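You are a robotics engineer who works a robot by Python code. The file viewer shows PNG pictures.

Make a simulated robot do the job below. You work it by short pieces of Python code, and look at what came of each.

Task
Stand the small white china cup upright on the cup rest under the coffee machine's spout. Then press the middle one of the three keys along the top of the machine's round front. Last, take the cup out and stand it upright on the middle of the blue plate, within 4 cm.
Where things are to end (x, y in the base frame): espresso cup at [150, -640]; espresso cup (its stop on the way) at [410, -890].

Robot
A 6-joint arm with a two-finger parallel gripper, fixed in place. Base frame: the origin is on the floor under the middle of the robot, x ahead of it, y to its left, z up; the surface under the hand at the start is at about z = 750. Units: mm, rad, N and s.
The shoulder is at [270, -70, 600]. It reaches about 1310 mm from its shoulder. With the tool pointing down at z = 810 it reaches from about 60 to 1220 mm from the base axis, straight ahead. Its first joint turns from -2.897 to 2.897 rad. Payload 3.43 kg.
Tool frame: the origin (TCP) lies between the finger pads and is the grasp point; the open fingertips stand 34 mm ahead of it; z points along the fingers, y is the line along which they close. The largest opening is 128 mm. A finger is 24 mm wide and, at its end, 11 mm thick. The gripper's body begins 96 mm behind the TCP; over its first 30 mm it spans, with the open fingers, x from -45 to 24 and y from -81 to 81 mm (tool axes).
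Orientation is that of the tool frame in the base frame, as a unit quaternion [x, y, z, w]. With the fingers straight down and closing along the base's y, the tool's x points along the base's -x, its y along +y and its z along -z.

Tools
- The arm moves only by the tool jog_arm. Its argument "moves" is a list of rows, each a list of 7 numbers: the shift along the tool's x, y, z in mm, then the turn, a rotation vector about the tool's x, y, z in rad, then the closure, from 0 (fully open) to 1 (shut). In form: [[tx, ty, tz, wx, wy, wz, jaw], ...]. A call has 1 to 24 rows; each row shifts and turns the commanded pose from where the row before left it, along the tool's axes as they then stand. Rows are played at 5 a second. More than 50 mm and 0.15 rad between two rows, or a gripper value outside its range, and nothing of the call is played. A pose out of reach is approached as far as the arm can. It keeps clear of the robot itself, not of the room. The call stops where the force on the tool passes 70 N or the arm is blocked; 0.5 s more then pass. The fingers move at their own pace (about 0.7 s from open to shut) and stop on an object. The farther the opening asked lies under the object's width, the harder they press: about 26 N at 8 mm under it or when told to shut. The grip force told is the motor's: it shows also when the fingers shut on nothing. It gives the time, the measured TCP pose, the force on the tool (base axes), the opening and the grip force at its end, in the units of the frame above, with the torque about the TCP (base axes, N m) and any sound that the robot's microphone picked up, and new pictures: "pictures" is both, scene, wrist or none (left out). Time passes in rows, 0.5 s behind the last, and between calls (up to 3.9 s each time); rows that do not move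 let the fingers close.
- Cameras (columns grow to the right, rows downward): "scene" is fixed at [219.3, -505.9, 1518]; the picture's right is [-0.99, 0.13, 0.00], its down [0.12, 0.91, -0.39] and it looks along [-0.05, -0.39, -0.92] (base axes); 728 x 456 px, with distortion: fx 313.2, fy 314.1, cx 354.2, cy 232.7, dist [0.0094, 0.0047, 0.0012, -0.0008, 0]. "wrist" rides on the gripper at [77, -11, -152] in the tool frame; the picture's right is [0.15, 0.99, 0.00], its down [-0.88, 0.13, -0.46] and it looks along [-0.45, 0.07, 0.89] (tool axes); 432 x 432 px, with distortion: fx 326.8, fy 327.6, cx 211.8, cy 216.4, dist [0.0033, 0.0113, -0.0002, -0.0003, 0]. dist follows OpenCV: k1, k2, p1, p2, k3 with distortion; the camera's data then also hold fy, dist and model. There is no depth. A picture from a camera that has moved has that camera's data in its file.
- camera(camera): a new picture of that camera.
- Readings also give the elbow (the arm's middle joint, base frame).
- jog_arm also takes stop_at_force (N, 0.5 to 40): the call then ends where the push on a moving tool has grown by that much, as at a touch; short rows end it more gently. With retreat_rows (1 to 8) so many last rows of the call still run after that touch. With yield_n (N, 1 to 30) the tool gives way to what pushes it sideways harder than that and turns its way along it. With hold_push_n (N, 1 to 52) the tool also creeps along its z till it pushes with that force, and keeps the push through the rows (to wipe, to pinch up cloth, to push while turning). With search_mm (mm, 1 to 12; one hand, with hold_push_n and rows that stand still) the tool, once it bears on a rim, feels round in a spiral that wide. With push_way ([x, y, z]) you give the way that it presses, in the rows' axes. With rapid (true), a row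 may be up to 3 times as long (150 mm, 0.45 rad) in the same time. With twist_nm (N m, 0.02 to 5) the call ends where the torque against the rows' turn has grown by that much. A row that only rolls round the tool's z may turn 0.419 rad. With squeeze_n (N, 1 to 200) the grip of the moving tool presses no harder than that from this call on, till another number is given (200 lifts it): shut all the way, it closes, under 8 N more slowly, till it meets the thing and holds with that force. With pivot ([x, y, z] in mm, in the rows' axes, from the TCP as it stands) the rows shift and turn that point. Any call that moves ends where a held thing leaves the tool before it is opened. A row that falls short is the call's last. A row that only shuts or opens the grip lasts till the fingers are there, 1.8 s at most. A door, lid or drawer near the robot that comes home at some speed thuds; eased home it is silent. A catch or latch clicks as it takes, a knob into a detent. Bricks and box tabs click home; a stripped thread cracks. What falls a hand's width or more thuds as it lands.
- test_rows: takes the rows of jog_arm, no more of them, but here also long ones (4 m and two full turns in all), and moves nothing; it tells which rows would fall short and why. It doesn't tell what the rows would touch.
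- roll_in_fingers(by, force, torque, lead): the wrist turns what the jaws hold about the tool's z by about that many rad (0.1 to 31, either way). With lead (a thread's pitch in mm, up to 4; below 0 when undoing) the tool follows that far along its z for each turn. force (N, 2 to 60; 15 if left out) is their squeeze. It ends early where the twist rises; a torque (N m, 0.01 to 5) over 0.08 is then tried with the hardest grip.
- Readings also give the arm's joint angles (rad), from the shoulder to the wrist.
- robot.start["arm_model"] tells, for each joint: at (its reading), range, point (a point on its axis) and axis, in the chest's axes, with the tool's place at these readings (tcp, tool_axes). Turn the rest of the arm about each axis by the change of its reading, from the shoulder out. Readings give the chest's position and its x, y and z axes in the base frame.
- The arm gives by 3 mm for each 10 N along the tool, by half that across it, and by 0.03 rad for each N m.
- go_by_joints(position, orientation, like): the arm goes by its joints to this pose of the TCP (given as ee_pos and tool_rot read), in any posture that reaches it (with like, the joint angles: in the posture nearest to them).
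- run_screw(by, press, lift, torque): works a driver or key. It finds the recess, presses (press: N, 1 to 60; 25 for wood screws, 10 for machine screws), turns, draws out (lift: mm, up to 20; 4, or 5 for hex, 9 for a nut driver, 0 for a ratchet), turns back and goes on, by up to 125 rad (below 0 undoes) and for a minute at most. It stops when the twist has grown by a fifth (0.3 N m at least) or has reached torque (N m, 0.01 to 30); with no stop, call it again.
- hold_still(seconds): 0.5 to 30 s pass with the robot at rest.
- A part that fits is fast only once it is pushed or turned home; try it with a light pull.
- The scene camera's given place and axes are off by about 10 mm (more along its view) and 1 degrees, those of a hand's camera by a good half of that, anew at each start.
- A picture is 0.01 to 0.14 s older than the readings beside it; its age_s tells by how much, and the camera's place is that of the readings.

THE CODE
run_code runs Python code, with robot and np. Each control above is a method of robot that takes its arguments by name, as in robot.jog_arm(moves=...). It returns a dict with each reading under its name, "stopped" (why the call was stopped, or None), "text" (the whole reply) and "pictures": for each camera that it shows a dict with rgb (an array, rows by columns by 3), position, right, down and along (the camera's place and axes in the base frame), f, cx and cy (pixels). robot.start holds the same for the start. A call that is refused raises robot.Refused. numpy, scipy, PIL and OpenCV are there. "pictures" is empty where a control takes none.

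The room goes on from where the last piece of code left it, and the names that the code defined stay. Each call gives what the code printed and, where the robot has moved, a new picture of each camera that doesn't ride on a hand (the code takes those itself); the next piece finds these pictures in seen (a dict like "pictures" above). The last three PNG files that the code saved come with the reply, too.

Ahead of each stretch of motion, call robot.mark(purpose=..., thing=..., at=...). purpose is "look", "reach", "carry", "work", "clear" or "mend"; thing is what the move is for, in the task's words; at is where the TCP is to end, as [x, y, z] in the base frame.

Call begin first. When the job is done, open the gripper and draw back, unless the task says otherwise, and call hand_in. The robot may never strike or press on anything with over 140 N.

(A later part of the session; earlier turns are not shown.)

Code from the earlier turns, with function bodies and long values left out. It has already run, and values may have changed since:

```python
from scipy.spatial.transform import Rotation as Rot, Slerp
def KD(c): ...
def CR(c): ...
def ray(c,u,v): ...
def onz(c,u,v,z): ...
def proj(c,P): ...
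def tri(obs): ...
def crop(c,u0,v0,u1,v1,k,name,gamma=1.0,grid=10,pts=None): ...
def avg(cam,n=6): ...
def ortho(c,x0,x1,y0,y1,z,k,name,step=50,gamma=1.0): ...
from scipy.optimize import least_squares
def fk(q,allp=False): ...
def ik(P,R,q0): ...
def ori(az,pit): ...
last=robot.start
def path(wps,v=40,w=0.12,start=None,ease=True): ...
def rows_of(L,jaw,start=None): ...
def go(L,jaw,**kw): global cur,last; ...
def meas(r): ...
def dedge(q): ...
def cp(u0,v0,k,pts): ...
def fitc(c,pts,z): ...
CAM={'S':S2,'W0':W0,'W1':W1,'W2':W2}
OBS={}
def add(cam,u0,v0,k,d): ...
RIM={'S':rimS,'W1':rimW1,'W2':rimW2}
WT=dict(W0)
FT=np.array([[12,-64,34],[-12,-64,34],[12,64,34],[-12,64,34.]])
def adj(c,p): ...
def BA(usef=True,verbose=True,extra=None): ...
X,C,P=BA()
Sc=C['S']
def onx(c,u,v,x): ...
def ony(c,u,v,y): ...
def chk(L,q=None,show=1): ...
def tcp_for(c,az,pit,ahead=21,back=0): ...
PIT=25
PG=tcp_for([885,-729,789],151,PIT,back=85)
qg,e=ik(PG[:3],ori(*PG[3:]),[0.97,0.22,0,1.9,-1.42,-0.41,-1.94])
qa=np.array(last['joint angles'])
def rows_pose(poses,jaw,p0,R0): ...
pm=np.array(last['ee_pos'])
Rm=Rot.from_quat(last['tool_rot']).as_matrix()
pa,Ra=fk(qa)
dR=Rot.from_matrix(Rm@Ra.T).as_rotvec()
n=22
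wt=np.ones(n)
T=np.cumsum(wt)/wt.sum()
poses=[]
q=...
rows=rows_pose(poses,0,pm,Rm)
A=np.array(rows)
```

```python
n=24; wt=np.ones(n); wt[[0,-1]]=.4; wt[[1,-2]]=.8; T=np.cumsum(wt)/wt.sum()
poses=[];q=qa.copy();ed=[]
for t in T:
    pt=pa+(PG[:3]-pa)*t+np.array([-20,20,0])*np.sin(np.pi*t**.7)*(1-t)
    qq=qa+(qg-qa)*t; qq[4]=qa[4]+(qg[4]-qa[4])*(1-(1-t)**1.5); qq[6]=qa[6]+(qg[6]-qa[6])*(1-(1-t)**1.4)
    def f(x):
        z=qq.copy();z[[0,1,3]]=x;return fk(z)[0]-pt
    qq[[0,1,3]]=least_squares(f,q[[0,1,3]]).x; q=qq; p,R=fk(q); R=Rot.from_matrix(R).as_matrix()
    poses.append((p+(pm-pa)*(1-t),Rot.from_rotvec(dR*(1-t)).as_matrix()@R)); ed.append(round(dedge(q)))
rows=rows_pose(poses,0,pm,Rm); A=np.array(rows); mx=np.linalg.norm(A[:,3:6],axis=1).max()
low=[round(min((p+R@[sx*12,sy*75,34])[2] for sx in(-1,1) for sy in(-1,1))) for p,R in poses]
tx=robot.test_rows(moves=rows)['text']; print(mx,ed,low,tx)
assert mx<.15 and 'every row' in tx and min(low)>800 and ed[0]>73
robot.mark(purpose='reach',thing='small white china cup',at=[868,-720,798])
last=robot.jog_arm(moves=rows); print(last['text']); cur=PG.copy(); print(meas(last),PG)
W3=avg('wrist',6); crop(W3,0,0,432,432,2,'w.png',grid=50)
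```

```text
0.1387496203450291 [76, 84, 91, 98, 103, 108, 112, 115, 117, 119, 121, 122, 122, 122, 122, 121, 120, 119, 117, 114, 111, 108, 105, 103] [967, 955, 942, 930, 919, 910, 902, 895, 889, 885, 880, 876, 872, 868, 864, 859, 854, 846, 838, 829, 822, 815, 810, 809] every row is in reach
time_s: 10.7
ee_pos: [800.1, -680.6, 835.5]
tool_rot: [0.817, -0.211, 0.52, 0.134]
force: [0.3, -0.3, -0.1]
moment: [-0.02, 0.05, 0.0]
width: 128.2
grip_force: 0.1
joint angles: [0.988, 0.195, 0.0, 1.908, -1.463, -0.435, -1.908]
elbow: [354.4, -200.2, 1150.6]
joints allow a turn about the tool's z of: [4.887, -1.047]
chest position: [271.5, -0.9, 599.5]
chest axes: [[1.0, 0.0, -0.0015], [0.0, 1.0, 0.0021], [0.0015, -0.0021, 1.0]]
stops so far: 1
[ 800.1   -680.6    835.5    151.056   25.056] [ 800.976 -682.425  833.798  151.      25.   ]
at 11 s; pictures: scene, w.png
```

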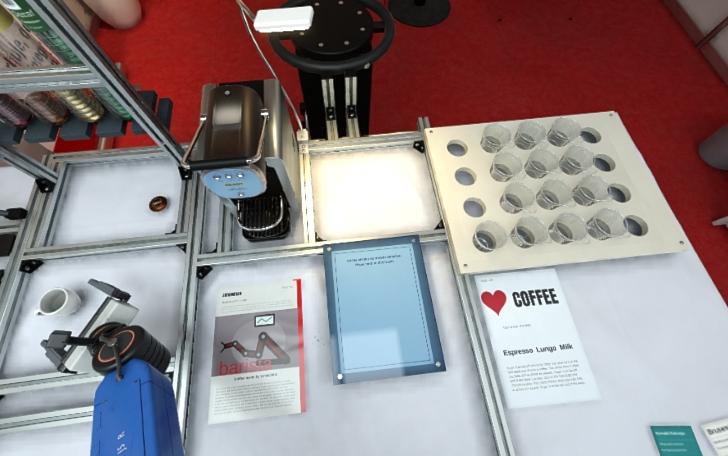

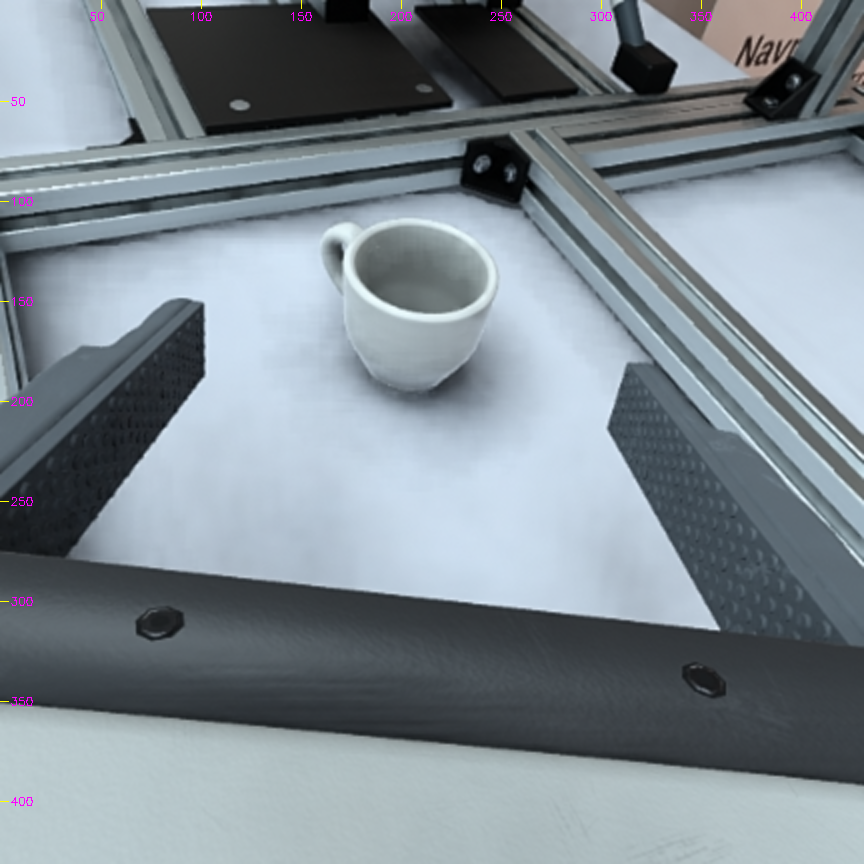

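```python
r3=last; S3=avg('scene',6)
c3=adj(W3,X[:6]); th=np.linspace(0,2*np.pi,24,endpoint=False)
ring=lambda c,r: np.c_[c[0]+r*np.cos(th),c[1]+r*np.sin(th),np.full(len(th),c[2])]
crop(W3,150,95,260,205,9,'a.png',1.5,pts=proj(c3,ring(X[13:16],X[16])))
p,R=np.array(last['ee_pos']),Rot.from_quat(last['tool_rot']).as_matrix()
crop(S3,20,260,200,440,6,'b.png',0.8,pts=proj(Sc,p+FT@R.T))
```

```text
at 11 s; pictures: a.png, b.png
```

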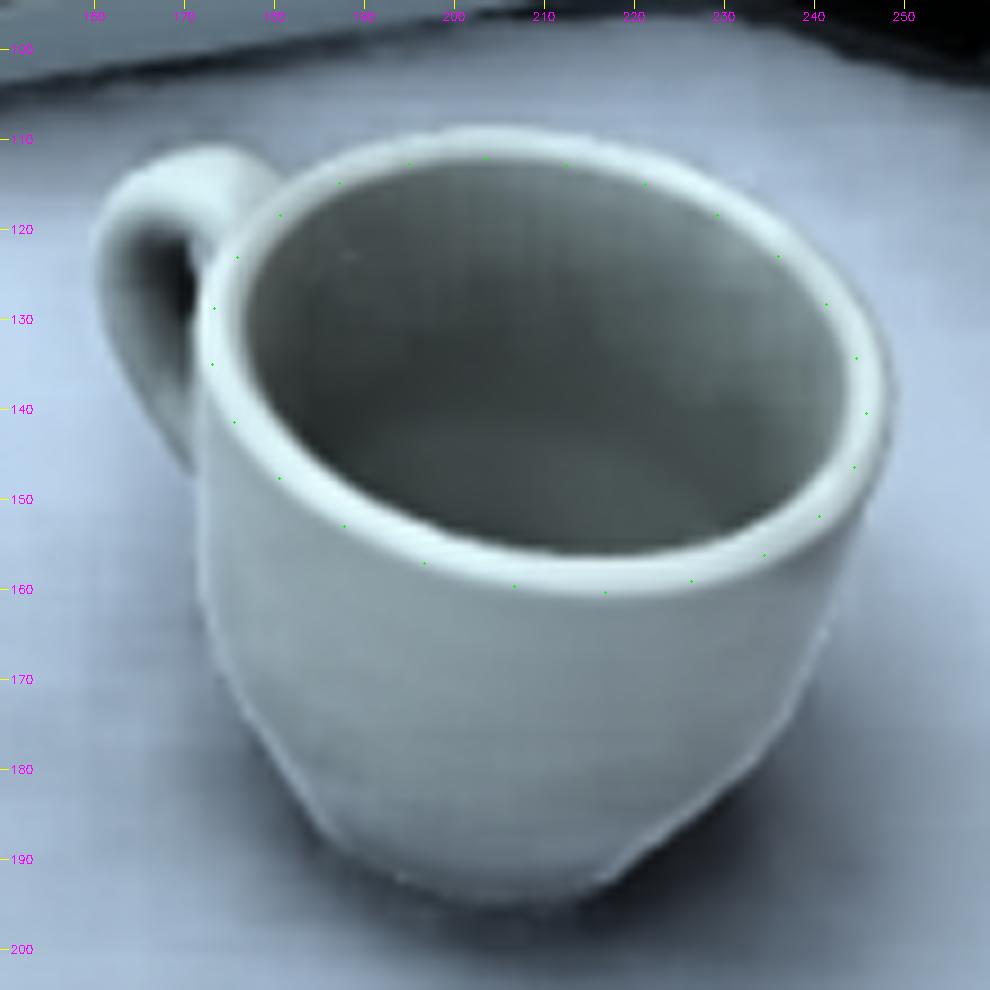

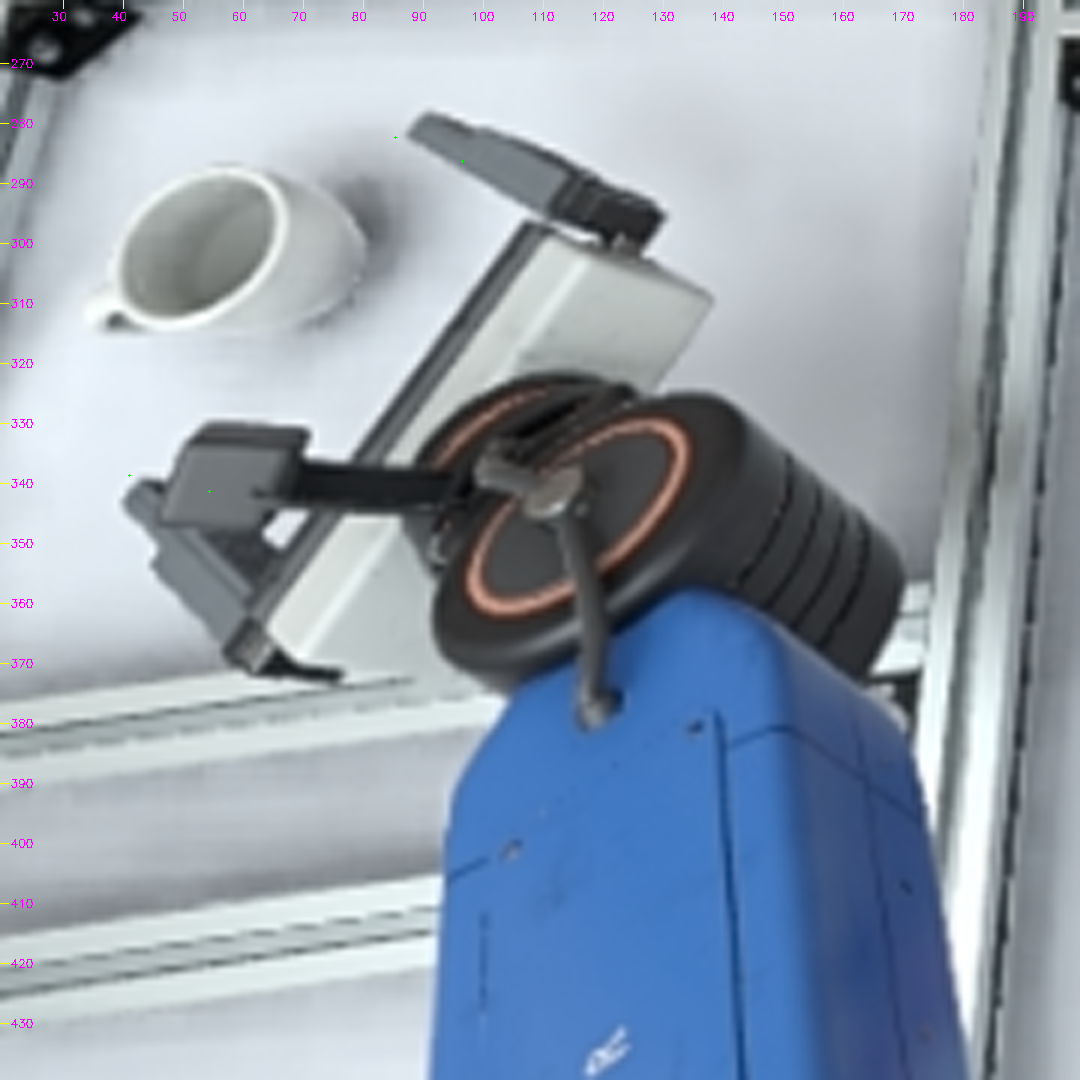

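```python
CAM['W3']=W3
RIM['W3']=cp(150,95,9,[(222,330),(240,255),(300,197),(390,158),(490,142),(600,153),(700,187),(790,245),(850,320),(867,390),(848,465),(790,528),(700,566),(600,576),(500,564),(400,530),(310,474),(245,402)])
BA(False,False); X,C,P=BA(True,False); Sc=C['S']; c3=C['W3']
cupc=X[13:16].copy()
# handle: band middle at its top, and its outer bow
for nm,(x,y) in dict(top=(205,175),outer=(97,265),low=(190,470)).items():
    u,v=cp(150,95,9,[(x,y)])[0]
    print(nm,[(z,round(np.hypot(*(onz(c3,u,v,z)-cupc)[:2]),1),round(np.degrees(np.arctan2(*(onz(c3,u,v,z)-cupc)[1::-1])))) for z in (800,795,788,780,770)])
q=np.array(last['joint angles']); pts=fk(q,True)[2]; wc=pts[5]; ax=np.cross(pts[5]-pts[4],R[:,2]); ax/=np.linalg.norm(ax); ax*=np.sign(ax[2]); print(wc,ax)
e1=R[:,2]; e2=np.cross(ax,e1)
cir=lambda h,r: wc+ax*h+r*(np.outer(np.cos(th),e1)+np.outer(np.sin(th),e2))
crop(S3,20,260,200,440,6,'b.png',0.8,pts=proj(Sc,np.r_[cir(50,38),cir(-50,38),p+FT@R.T]))
crop(W3,150,95,260,205,9,'a.png',1.5,pts=proj(c3,np.r_[ring(cupc,30),ring(cupc-[0,0,30],29),ring([*cupc[:2],X[12]],16)]))
```

```text
cost 12.674617308506265 wrist [ 0.106  3.185 -1.322] [-0.336  0.303 -0.123] scene [-4.246 -9.991 -6.691] [-0.084 -0.438 -0.918]
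table,cup [ 748.062  887.295 -729.928  804.736   28.489] [3.683 2.865 1.257 3.499 0.287]
cost 14.339728937727443 wrist [ 1.106  3.407 -0.792] [-0.292  0.212 -0.084] scene [-4.134 -9.18  -6.563] [-0.07  -0.423 -0.86 ]
table,cup [ 747.749  886.803 -729.999  804.804   28.439] [2.968 2.059 1.265 2.299 0.276]
top [(800, np.float64(40.1), 26), (795, np.float64(44.9), 20), (788, np.float64(52.5), 12), (780, np.float64(61.8), 6), (770, np.float64(74.2), 1)]
outer [(800, np.float64(41.2), 50), (795, np.float64(43.8), 42), (788, np.float64(48.6), 33), (780, np.float64(55.4), 24), (770, np.float64(65.3), 16)]
low [(800, np.float64(33.6), 92), (795, np.float64(31.6), 82), (788, np.float64(30.5), 68), (780, np.float64(31.7), 51), (770, np.float64(36.6), 33)]
[ 599.191 -569.06   943.738] [ 0.195 -0.476  0.857]
at 11 s; pictures: b.png, a.png
```

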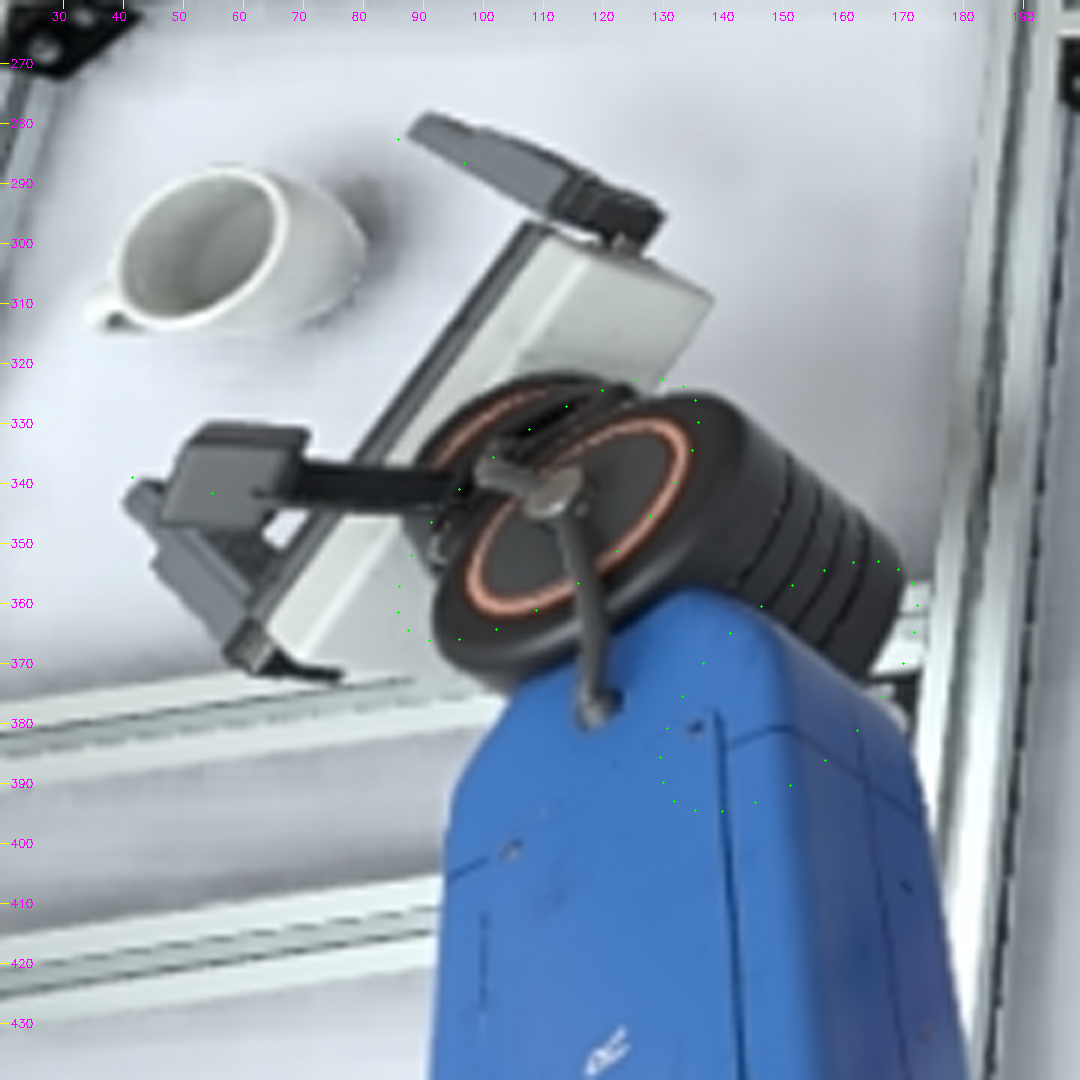

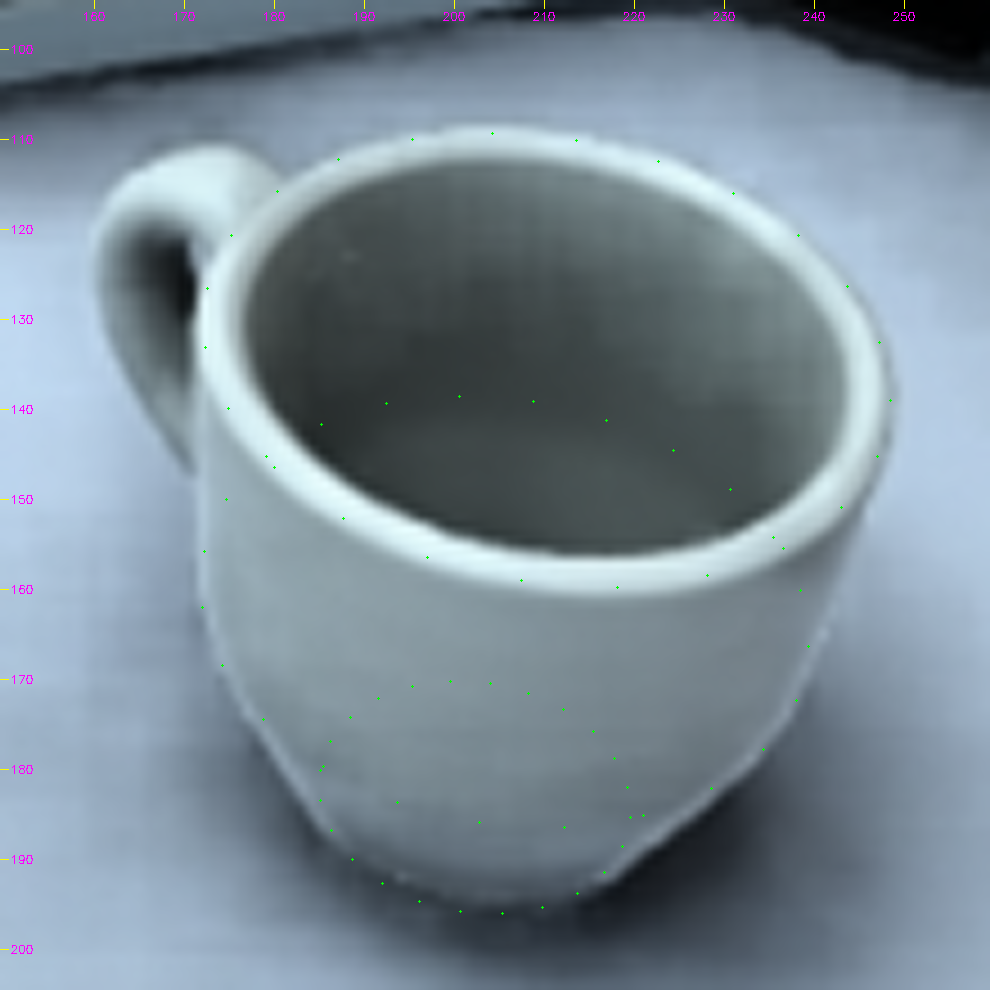

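```python
G=tcp_for([886.8,-730,788.5],151.5,PIT,ahead=22)
L=path([G],v=20); chk(L,show=9)
r=go(L,np.linspace(0.05,0.25,len(L)))
W4=avg('wrist',6); S4=avg('scene',6); r4=last
c4=adj(W4,X[:6]); p,R=np.array(last['ee_pos']),Rot.from_quat(last['tool_rot']).as_matrix()
crop(W4,90,100,330,300,5,'a.png',1.2,grid=20,pts=proj(c4,np.r_[ring(cupc,28.4),[p+R@[sx*12,sy*last['width']/2,34] for sx in(-1,1) for sy in(-1,1)]]))
crop(S4,0,260,120,370,8,'b.png',0.9)
```

```text
[ 808. -686.  830.  151.   25.] [ 0.98  0.22  0.    1.89 -1.45 -0.43 -1.92] dq 0.02 e 0.000 edge 101 wr [ 609. -576.  936.]
[ 869. -720.  798.  152.   25.] [ 0.94  0.34  0.    1.78 -1.38 -0.4  -1.97] dq 0.01 e 0.000 edge 82 wr [ 669. -612.  904.]
6 rows, least edge distance 82.5
time_s: 12.2
ee_pos: [868.5, -721.2, 797.5]
tool_rot: [0.818, -0.208, 0.52, 0.133]
force: [0.5, 0.1, 0.7]
moment: [-0.01, 0.02, 0.01]
width: 96.1
grip_force: 0.1
joint angles: [0.935, 0.335, 0.0, 1.787, -1.391, -0.398, -1.962]
elbow: [406.0, -257.2, 1130.3]
joints allow a turn about the tool's z of: [4.887, -1.047]
chest position: [271.6, -1.1, 599.5]
chest axes: [[1.0, 0.0, -0.0016], [0.0, 1.0, 0.0024], [0.0016, -0.0024, 1.0]]
stops so far: 1
stopped None cmd [ 869.277 -720.486  797.798  151.5     25.   ] err [-0.777 -0.714 -0.298] [-0.019  0.117 -0.08 ]
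at 12 s; pictures: scene, a.png, b.png
```

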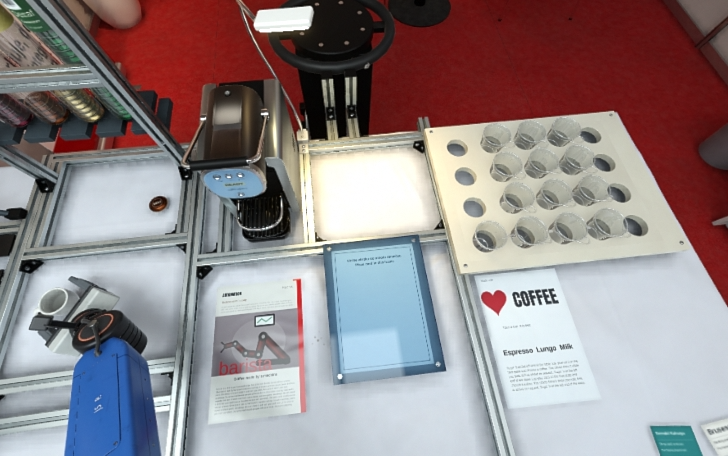

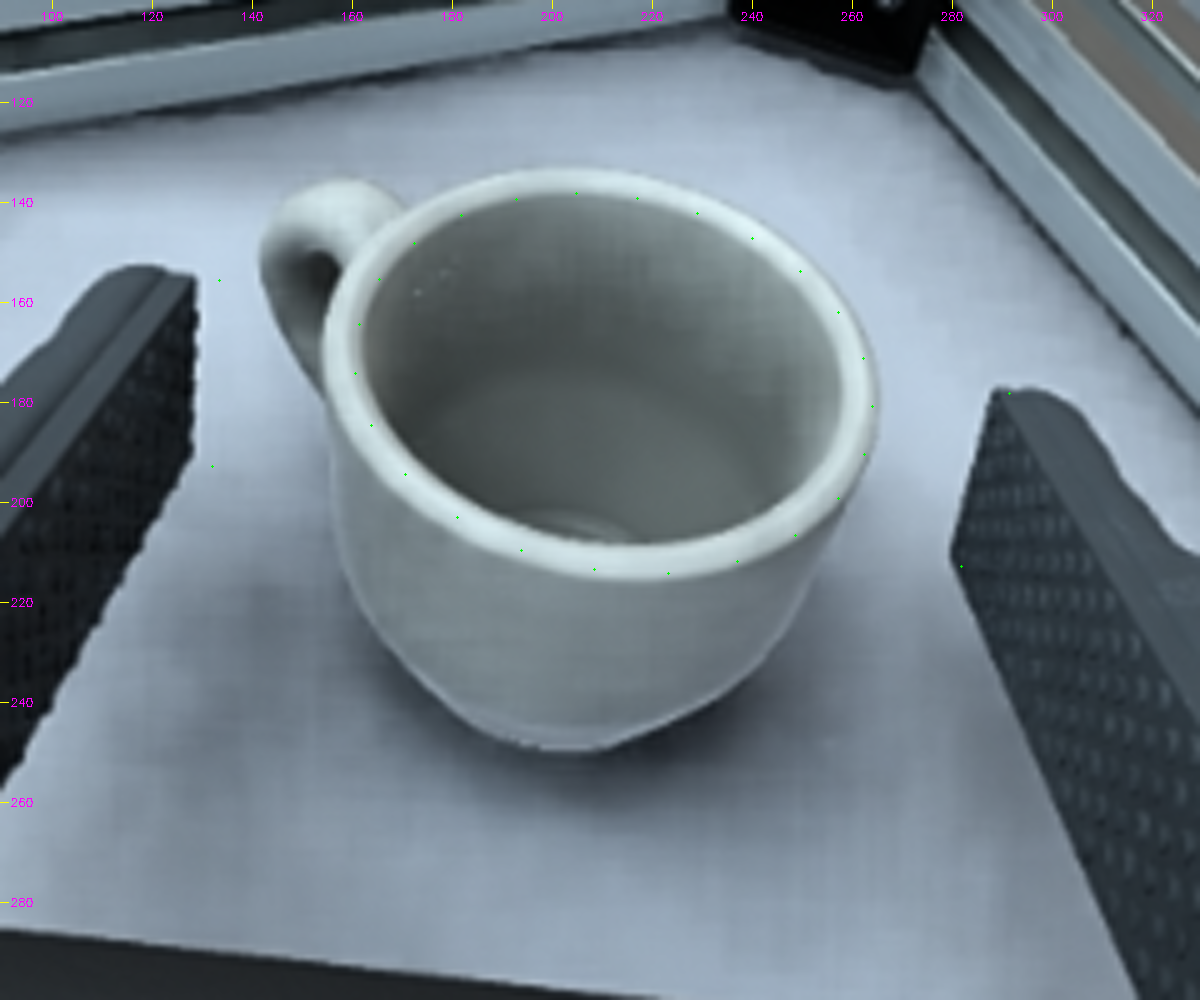

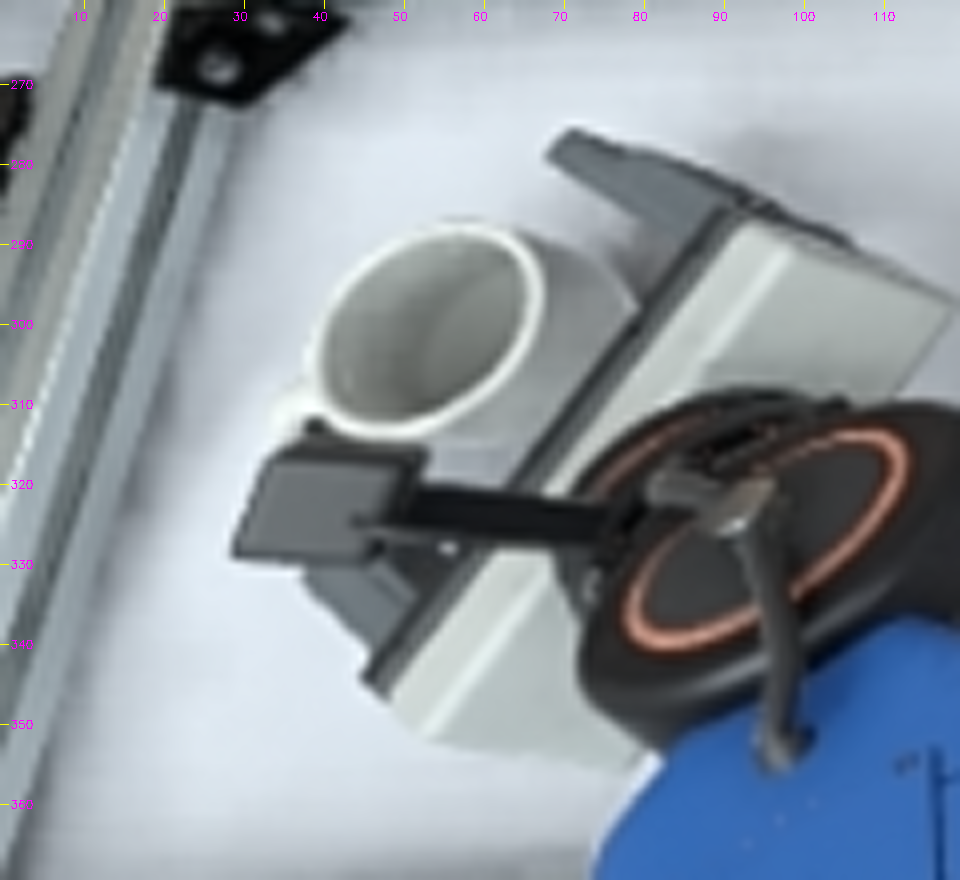

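```python
def cup_in_tool(pts,R,free=False):
    ct=adj(WT,X[:6]); up=R.T@[0,0,1.]
    D=np.array([ray(ct,u,v) for u,v in pts]); o=ct['position']
    def nrm(x): return Rot.from_rotvec(R.T@[x[3],x[4],0]).apply(up) if free else up
    def f(x):
        n=nrm(x); Q=o+D*(((x[:3]-o)@n)/(D@n))[:,None]; return np.linalg.norm(Q-x[:3],axis=1)-28.44
    s=least_squares(f,[15,0,15,0,0] if free else [15,0,15]); return s.x,np.std(s.fun)
rim4=cp(90,100,5,[(343,345),(365,270),(425,215),(500,189),(580,180),(660,194),(740,229),(805,280),(848,345),(858,405),(835,475),(775,530),(700,556),(630,562),(540,546),(460,508),(395,455),(357,400)])
x,e=cup_in_tool(rim4,R); print(x,e,'world offset',R@x, p+R@x, cup_in_tool(rim4,R,True))
h=R[:,2].copy();h[2]=0;h/=np.linalg.norm(h); beyond=(R@([0,0,34]-x))@h; print('tip beyond centre',beyond)
assert abs(x[1])<3 and 7<beyond<14
robot.mark(purpose='reach',thing='small white china cup',at=list(map(float,G[:3])))
last=robot.jog_arm(moves=[[0,0,0,0,0,0,1.0]],squeeze_n=22); print(last['text'])
W5=avg('wrist',6); r5=last; crop(W5,90,100,330,300,5,'a.png',1.2,grid=20,pts=rim4)
```

```text
[15.223 -0.391 16.486] 0.3314663954171592 world offset [18.972 -9.879  6.794] [ 887.472 -731.079  804.294] (array([15.054, -0.221, 16.87 ,  0.02 , -0.019]), np.float64(0.15978638937527082))
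tip beyond centre 9.40486826290001
time_s: 13.8
ee_pos: [866.6, -718.4, 798.1]
tool_rot: [0.817, -0.208, 0.52, 0.135]
force: [0.3, 0.4, -0.3]
mean force: [0.07, -0.02, -0.05]
moment: [0.04, 0.04, 0.02]
width: 59.8
grip_force: 20.0
joint angles: [0.935, 0.333, 0.0, 1.789, -1.382, -0.396, -1.974]
elbow: [406.1, -257.1, 1125.9]
joints allow a turn about the tool's z of: [4.887, -1.047]
chest position: [271.6, -1.1, 599.5]
chest axes: [[1.0, 0.0, -0.0016], [0.0, 1.0, 0.0024], [0.0016, -0.0024, 1.0]]
stops so far: 1
at 14 s; pictures: scene, a.png
```

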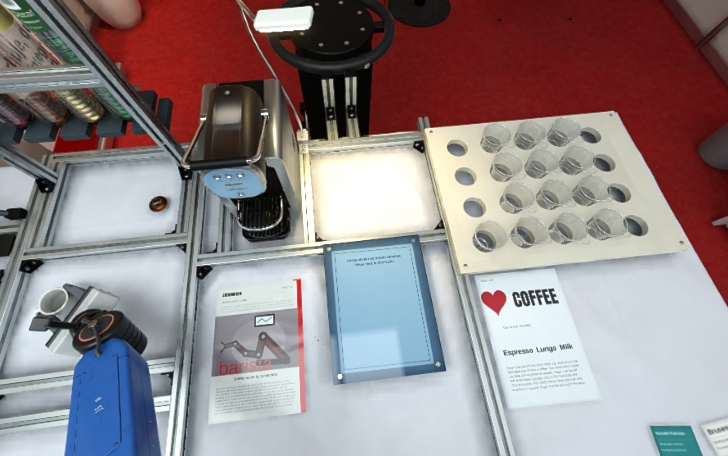

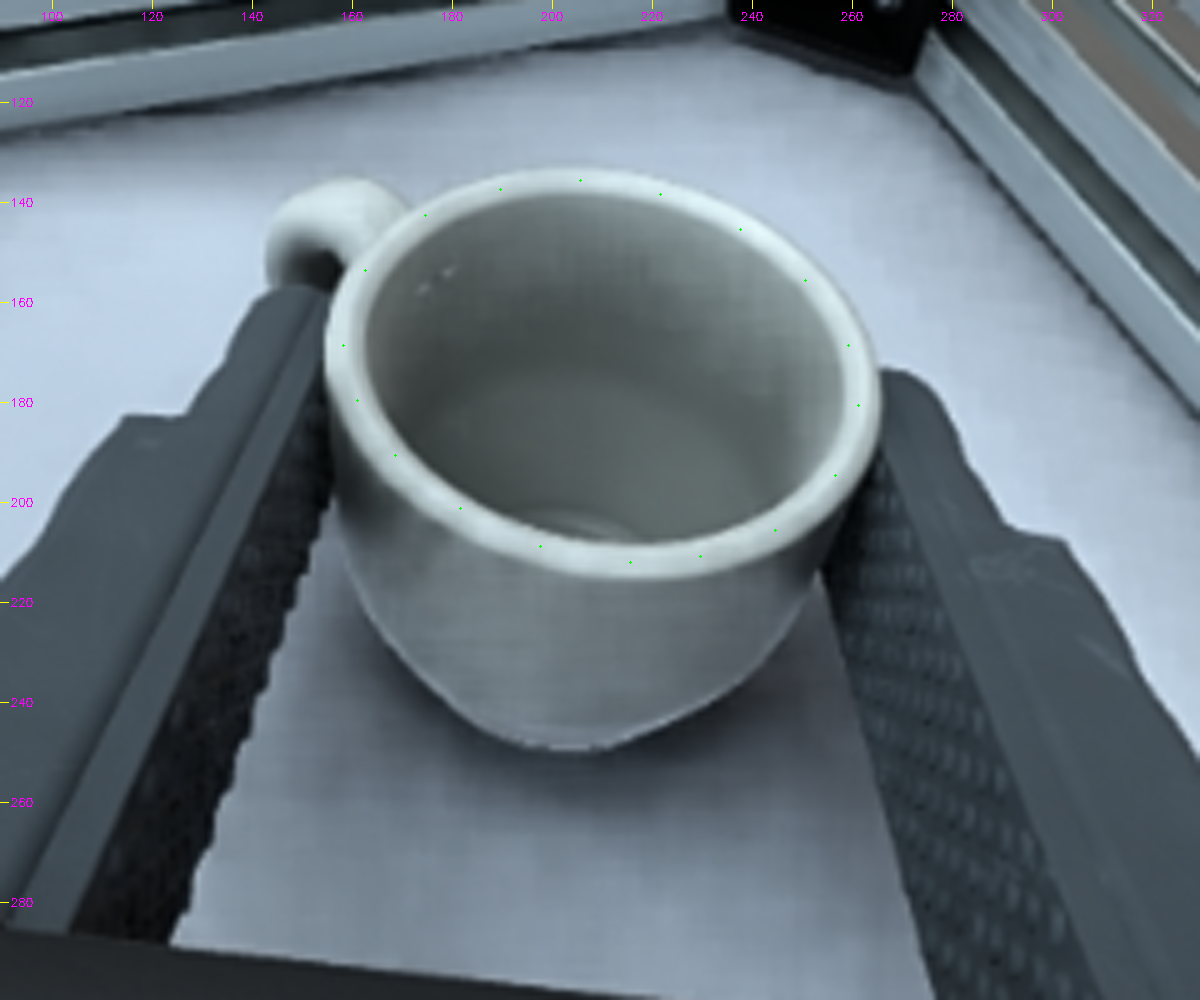

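```python
AH=23
PM=tcp_for([392,-775,900],110,PIT,ahead=AH)
L=path([G+[-8,4,55,0,0],tcp_for([720,-715,895],140,PIT,ahead=AH),tcp_for([470,-730,900],117,PIT,ahead=AH),PM],v=38); chk(L,show=2)
tx=robot.test_rows(moves=rows_of(L,1))['text']; print(tx); assert 'every row' in tx
robot.mark(purpose='carry',thing='small white china cup',at=[405,-870,890])
r=go(L,1.0); r6=last; cmd6=cur.copy()
W6=avg('wrist',8); S6=avg('scene',6); crop(W6,0,0,432,432,2,'w.png',0.7,grid=50,pts=rim4)
```

```text
[ 868. -719.  816.  152.   25.] [ 0.94  0.33  0.    1.77 -1.46 -0.4  -1.89] dq 0.09 e 0.000 edge 85 wr [ 668. -611.  922.]
[ 833. -712.  876.  150.   25.] [ 0.96  0.24  0.    1.76 -1.68 -0.4  -1.65] dq 0.07 e 0.000 edge 98 wr [ 636. -598.  982.]
[ 762. -704.  897.  145.   25.] [ 1.02  0.14  0.    1.85 -1.71 -0.37 -1.61] dq 0.05 e 0.000 edge 112 wr [ 577. -573. 1003.]
[ 688. -702.  905.  139.   25.] [ 1.1   0.06  0.    1.93 -1.7  -0.34 -1.6 ] dq 0.04 e 0.000 edge 123 wr [ 518. -552. 1011.]
[ 614. -703.  908.  132.   25.] [ 1.18 -0.01  0.    2.   -1.69 -0.31 -1.6 ] dq 0.04 e 0.000 edge 133 wr [ 462. -534. 1014.]
[ 539. -706.  909.  125.   25.] [ 1.27 -0.07  0.    2.06 -1.69 -0.28 -1.58] dq 0.05 e 0.000 edge 140 wr [ 410. -519. 1015.]
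[ 465. -711.  910.  117.   25.] [ 1.37 -0.1   0.    2.1  -1.69 -0.25 -1.56] dq 0.05 e 0.000 edge 146 wr [ 360. -509. 1016.]
[ 400. -744.  910.  111.   25.] [ 1.47 -0.08  0.    2.07 -1.69 -0.25 -1.56] dq 0.05 e 0.000 edge 142 wr [ 317. -532. 1016.]
[ 385. -755.  910.  110.   25.] [ 1.49 -0.06  0.    2.05 -1.69 -0.25 -1.56] dq 0.02 e 0.000 edge 140 wr [ 307. -542. 1016.]
16 rows, least edge distance 85.1
every row is in reach
time_s: 18.3
ee_pos: [385.1, -754.6, 908.9]
tool_rot: [0.692, -0.484, 0.438, 0.308]
force: [-0.1, 0.5, 0.0]
moment: [0.04, 0.05, 0.01]
width: 59.8
grip_force: 19.8
joint angles: [1.494, -0.068, 0.0, 2.053, -1.719, -0.25, -1.536]
elbow: [272.2, -71.7, 1172.3]
joints allow a turn about the tool's z of: [4.538, -1.396]
chest position: [270.5, -0.8, 598.0]
chest axes: [[1.0, 0.0, -0.0011], [0.0, 1.0, 0.0017], [0.0011, -0.0017, 1.0]]
stops so far: 1
stopped None cmd [ 384.871 -755.412  909.72   110.      25.   ] err [ 0.229  0.812 -0.82 ] [ 0.185  0.207 -0.023]
at 18 s; pictures: scene, w.png
```

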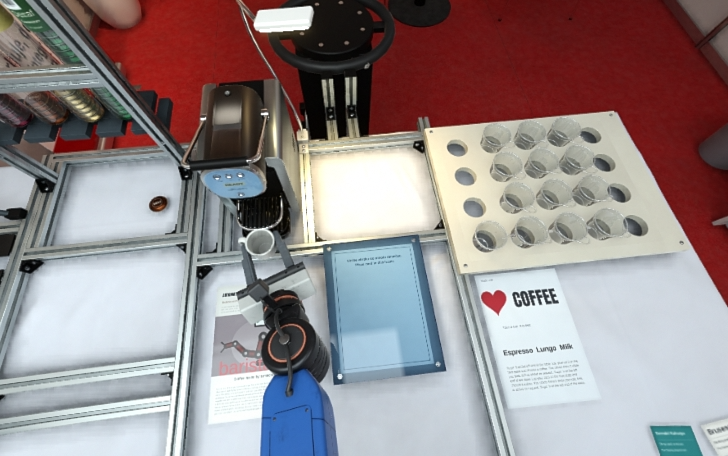

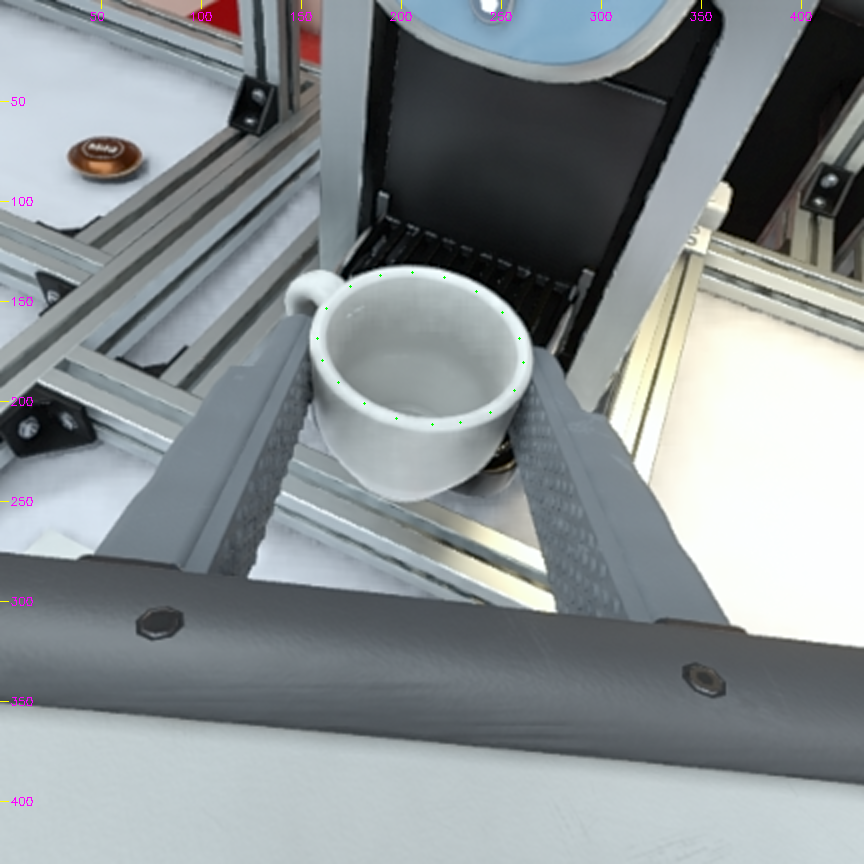

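```python
crop(W6,160,0,380,260,5,'a.png',0.5,grid=20)
crop(S6,195,120,315,275,8,'b.png',0.55)
crop(W6,0,30,170,240,5,'c.png',0.7,grid=20)
```

```text
at 18 s; pictures: a.png, b.png, c.png
```

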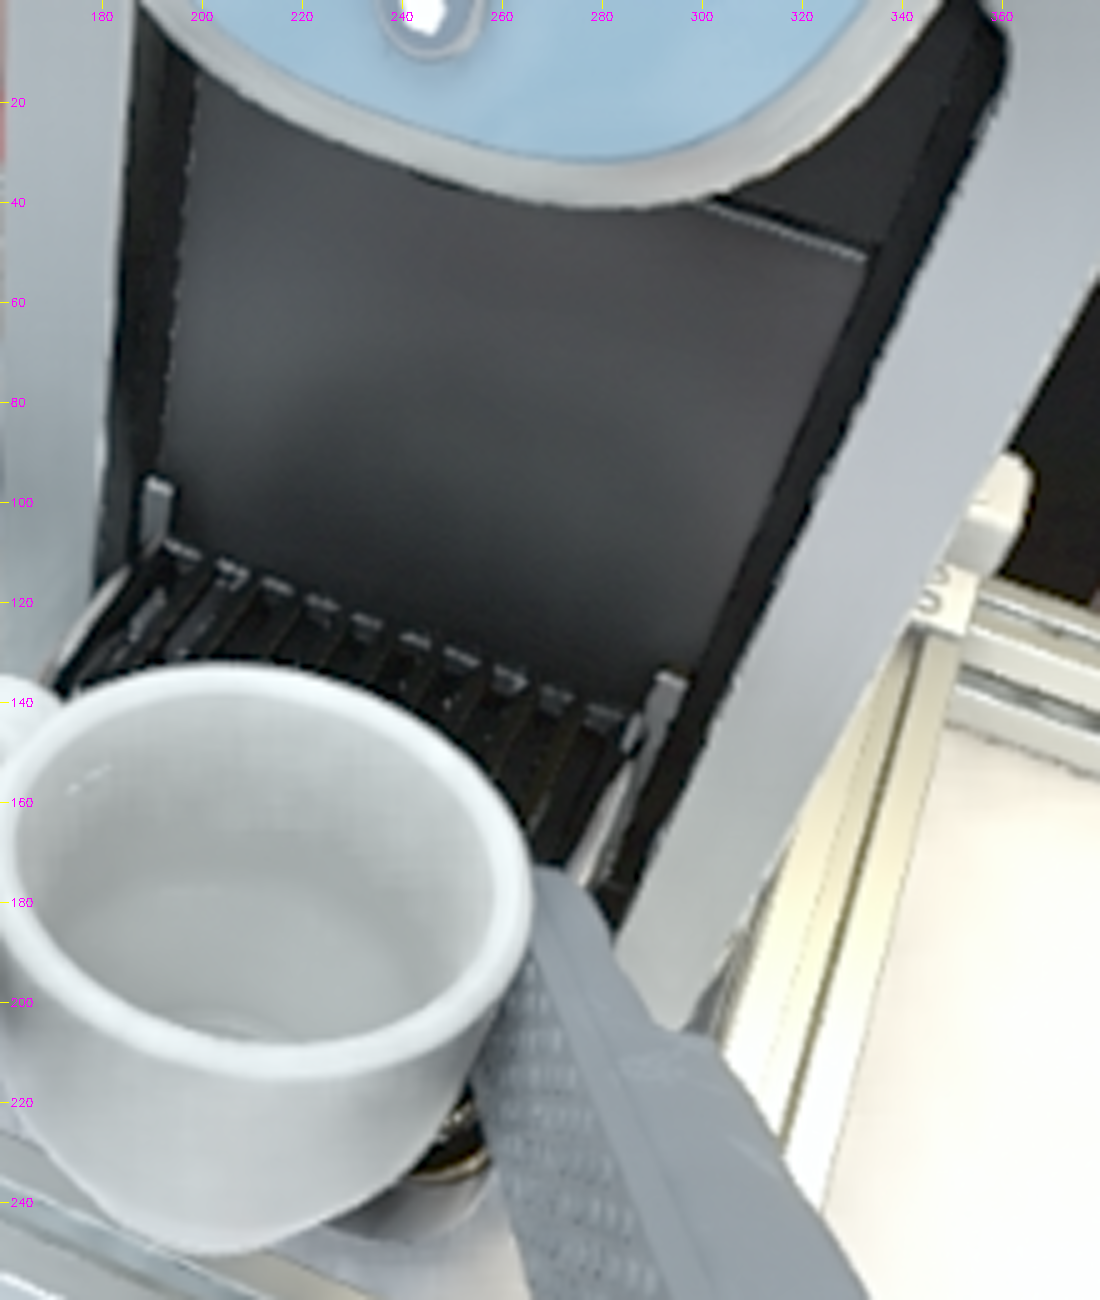

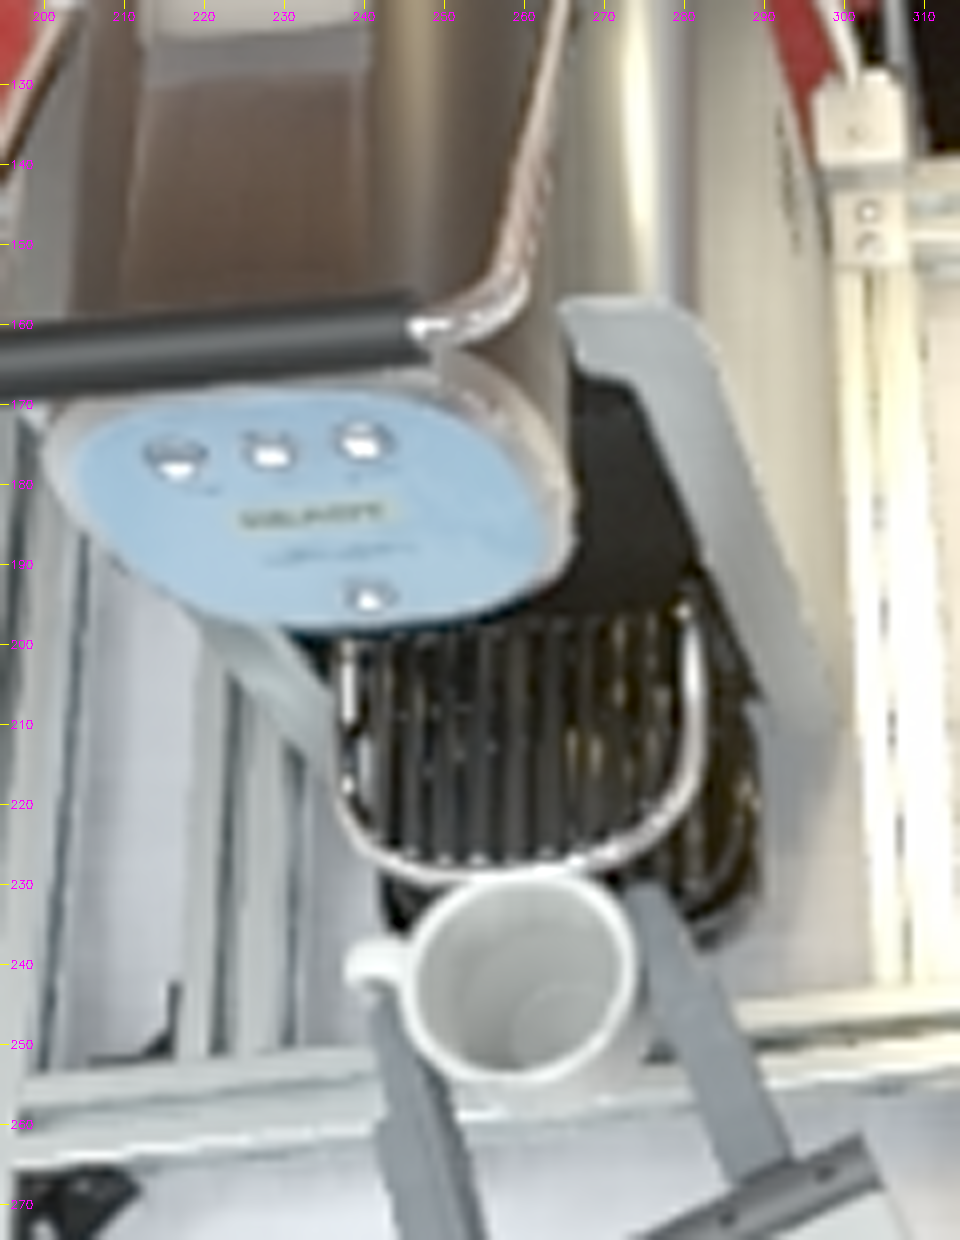

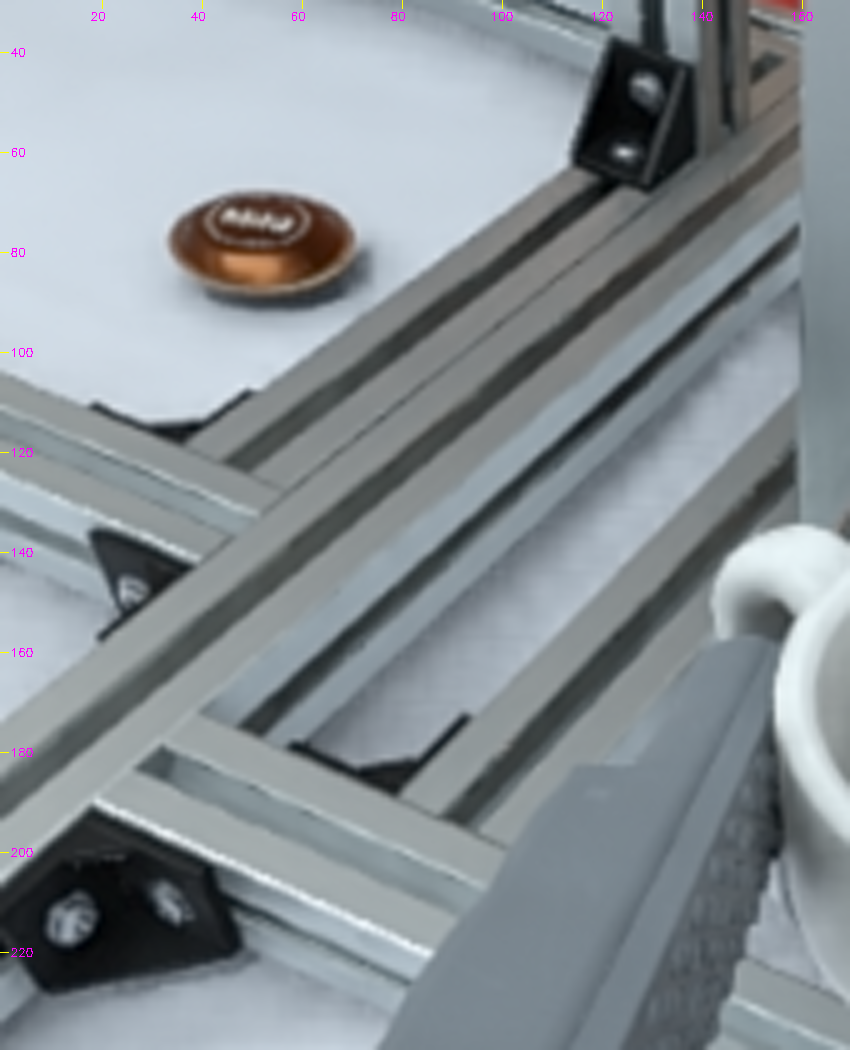

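```python
def wcam(W,st):
    d=dict(W);R=ori(*st[3:]); d['position']=st[:3]+R@WT['position']; d['right'],d['down'],d['along']=(R@CR(WT)).T; return d
for W,st in ((W3,PG),(W4,G),(W5,G),(W6,cmd6)): print(W['position']-wcam(W,st)['position'],np.degrees(Rot.from_matrix(CR(W)@CR(wcam(W,st)).T).as_rotvec()))
CAM['W6']=W6; CAM['W4']=W4; RIM['W4']=rim4
add('W6',160,0,5,dict(lowkey=(428,8),screw=(930,603),blockc=(965,637)))
add('W6',0,30,5,dict(r4=(92,803),r5=(197,712),caps=(258,220),brk=(470,716)))
add('S',195,120,8,dict(lowkey=(370,594),screw=(868,243),blockc=(907,264),r5=(20,1076),brk=(176,982)))
OBS['caps']['S']=(156.7,202.3)
X,C,P=BA(True,True); Sc=C['S']; c6=C['W6']
R=ori(*cur[3:]); rimw=np.array(last['ee_pos'])+R@[15.2,0,16.5]
rimS6=cp(195,120,8,[(540,872),(600,895),(628,950),(615,1015),(565,1062),(505,1077),(440,1055),(408,990),(425,930),(475,887)])
print('held rim',rimw,fitc(Sc,rimS6,rimw[2]))
hl,hr=cp(160,0,5,[(158,483),(671,678)]); bl,br=cp(160,0,5,[(183,551),(603,714)])
sb=cp(195,120,8,[(520,626)])[0]
for z in (820,830,835,840,845,850): print(z,'wrist back bar',onz(c6,*bl,z),onz(c6,*br,z),'scene',onz(Sc,*sb,z),'sides',onz(Sc,237.7,206,z)[0].round(1),onz(Sc,280.8,205,z)[0].round(1),'front',onz(Sc,259,228.5,z)[1].round(1))
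y=P['lowkey'][1]
print('head bottom',[ony(c6,*uv,y-3) for uv in cp(160,0,5,[(300,135),(400,175),(500,200)])],'keys',[ony(Sc,u,v,y) for u,v in[(216,176.5),(227.8,175.3),(239.3,174.2)]])
```

```text
[-0.684 -0.206  0.479] [0.03  0.06  0.008]
[1.04  0.614 0.979] [ 0.161  0.219 -0.032]
[-0.36   0.414  0.179] [-0.069  0.295  0.005]
[0.579 0.378 1.156] [0.169 0.05  0.11 ]
cost 29.03837282599669 wrist [ 0.721  3.444 -0.914] [-0.314  0.301 -0.213] scene [ -2.537 -12.075  -4.748] [-0.304 -0.564 -0.879]
table,cup [ 747.438  888.191 -729.884  803.955   28.55 ] [2.733 1.449 0.892 1.665 0.211]
p_j1 [ 496.4 -594.8  747.5] {'S': [-0.1, -0.2], 'W1': [0.1, 0.1], 'W0': [-0.0, -0.2]}
p_j2 [ 471.5 -570.9  747.4] {'S': [-0.0, 0.0], 'W1': [0.0, 0.0], 'W0': [-0.1, -0.1]}
p_j3 [ 442.2 -564.8  747.4] {'S': [-0.1, -0.1], 'W0': [0.1, -0.1]}
p_j4 [ 431.1 -603.4  747.4] {'S': [0.0, 0.1], 'W0': [-0.0, 0.0]}
p_g1 [ 546.  -661.7  747.4] {'S': [0.1, -0.3], 'W1': [0.2, 0.1], 'W0': [-0.0, 0.0]}
p_g2 [ 546.7 -529.7  747.4] {'S': [-0.1, 0.4], 'W1': [0.0, -0.1], 'W0': [-0.3, -0.0]}
p_c1 [ 547.1 -437.7  747.4] {'S': [-0.2, 0.2], 'W1': [-0.1, -0.2], 'W0': [-0.0, 0.1]}
p_c2 [ 337.9 -436.5  747.4] {'S': [0.0, -0.1], 'W0': [0.1, 0.0]}
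p_c3 [ 336.5 -733.1  747.4] {'S': [-0.1, -0.0], 'W0': [0.0, -0.0]}
p_dot [ 302.7 -580.1  747.4] {'S': [0.1, -0.1], 'W0': [0.0, 0.1]}
b1 [ 257.8 -792.2  783.1] {'S': [-0.1, -0.1], 'W0': [0.1, -0.0]}
b2 [ 257.  -498.6  783.1] {'S': [0.2, -0.2], 'W0': [0.1, 0.2]}
r1 [ 616.5 -550.4  777.6] {'S': [-0.0, -0.0], 'W1': [0.1, 0.1], 'W0': [-0.2, -0.1]}
r3 [ 616.2 -475.6  777.9] {'S': [0.0, -0.3], 'W1': [-0.0, 0.0], 'W0': [0.3, 0.1]}
r4 [ 587.1 -785.5  777.6] {'S': [0.2, -0.3], 'W1': [-0.1, 0.0], 'W6': [-0.1, 0.1]}
lowkey [ 416.7 -859.4  970.6] {'W6': [0.1, 0.0], 'S': [-0.3, 0.1]}
screw [  305.3 -1099.5   785.1] {'W6': [-0.2, -0.2], 'S': [0.6, 0.2]}
blockc [  293.2 -1089.7   784.8] {'W6': [-0.0, -0.0], 'S': [0.1, 0.0]}
r5 [ 589.5 -816.4  775.1] {'W6': [0.1, -0.1], 'S': [-0.1, 0.2]}
caps [ 720.9 -989.   757.7] {'W6': [0.1, -0.0], 'S': [-0.2, 0.2]}
brk [ 542.1 -843.5  775.7] {'W6': [-0.0, 0.0], 'S': [0.0, -0.0]}
held rim [ 392.412 -774.689  915.703] [ 393.467 -774.781   28.726    0.149]
820 wrist back bar [ 474.658 -950.515  820.   ] [ 372.476 -950.849  820.   ] scene [ 421.063 -935.393  820.   ] sides 475.8 367.2 front -848.9
830 wrist back bar [ 469.434 -937.082  830.   ] [ 371.819 -937.401  830.   ] scene [ 418.228 -929.453  830.   ] sides 472.2 365.1 front -844.2
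835 wrist back bar [ 466.822 -930.365  835.   ] [ 371.491 -930.678  835.   ] scene [ 416.811 -926.484  835.   ] sides 470.4 364.0 front -841.9
840 wrist back bar [ 464.211 -923.649  840.   ] [ 371.162 -923.954  840.   ] scene [ 415.394 -923.514  840.   ] sides 468.6 363.0 front -839.5
845 wrist back bar [ 461.599 -916.932  845.   ] [ 370.834 -917.23   845.   ] scene [ 413.977 -920.544  845.   ] sides 466.8 362.0 front -837.1
850 wrist back bar [ 458.987 -910.216  850.   ] [ 370.506 -910.506  850.   ] scene [ 412.56  -917.574  850.   ] sides 465.0 360.9 front -834.8
head bottom [array([ 431.108, -862.408,  951.478]), array([ 417.007, -862.408,  950.896]), array([ 403.568, -862.408,  952.005])] keys [array([ 438.575, -859.408, 1037.782]), array([ 417.17 , -859.408, 1038.09 ]), array([ 396.318, -859.408, 1038.171])]
at 18 s; pictures: none, as the robot has not moved
```

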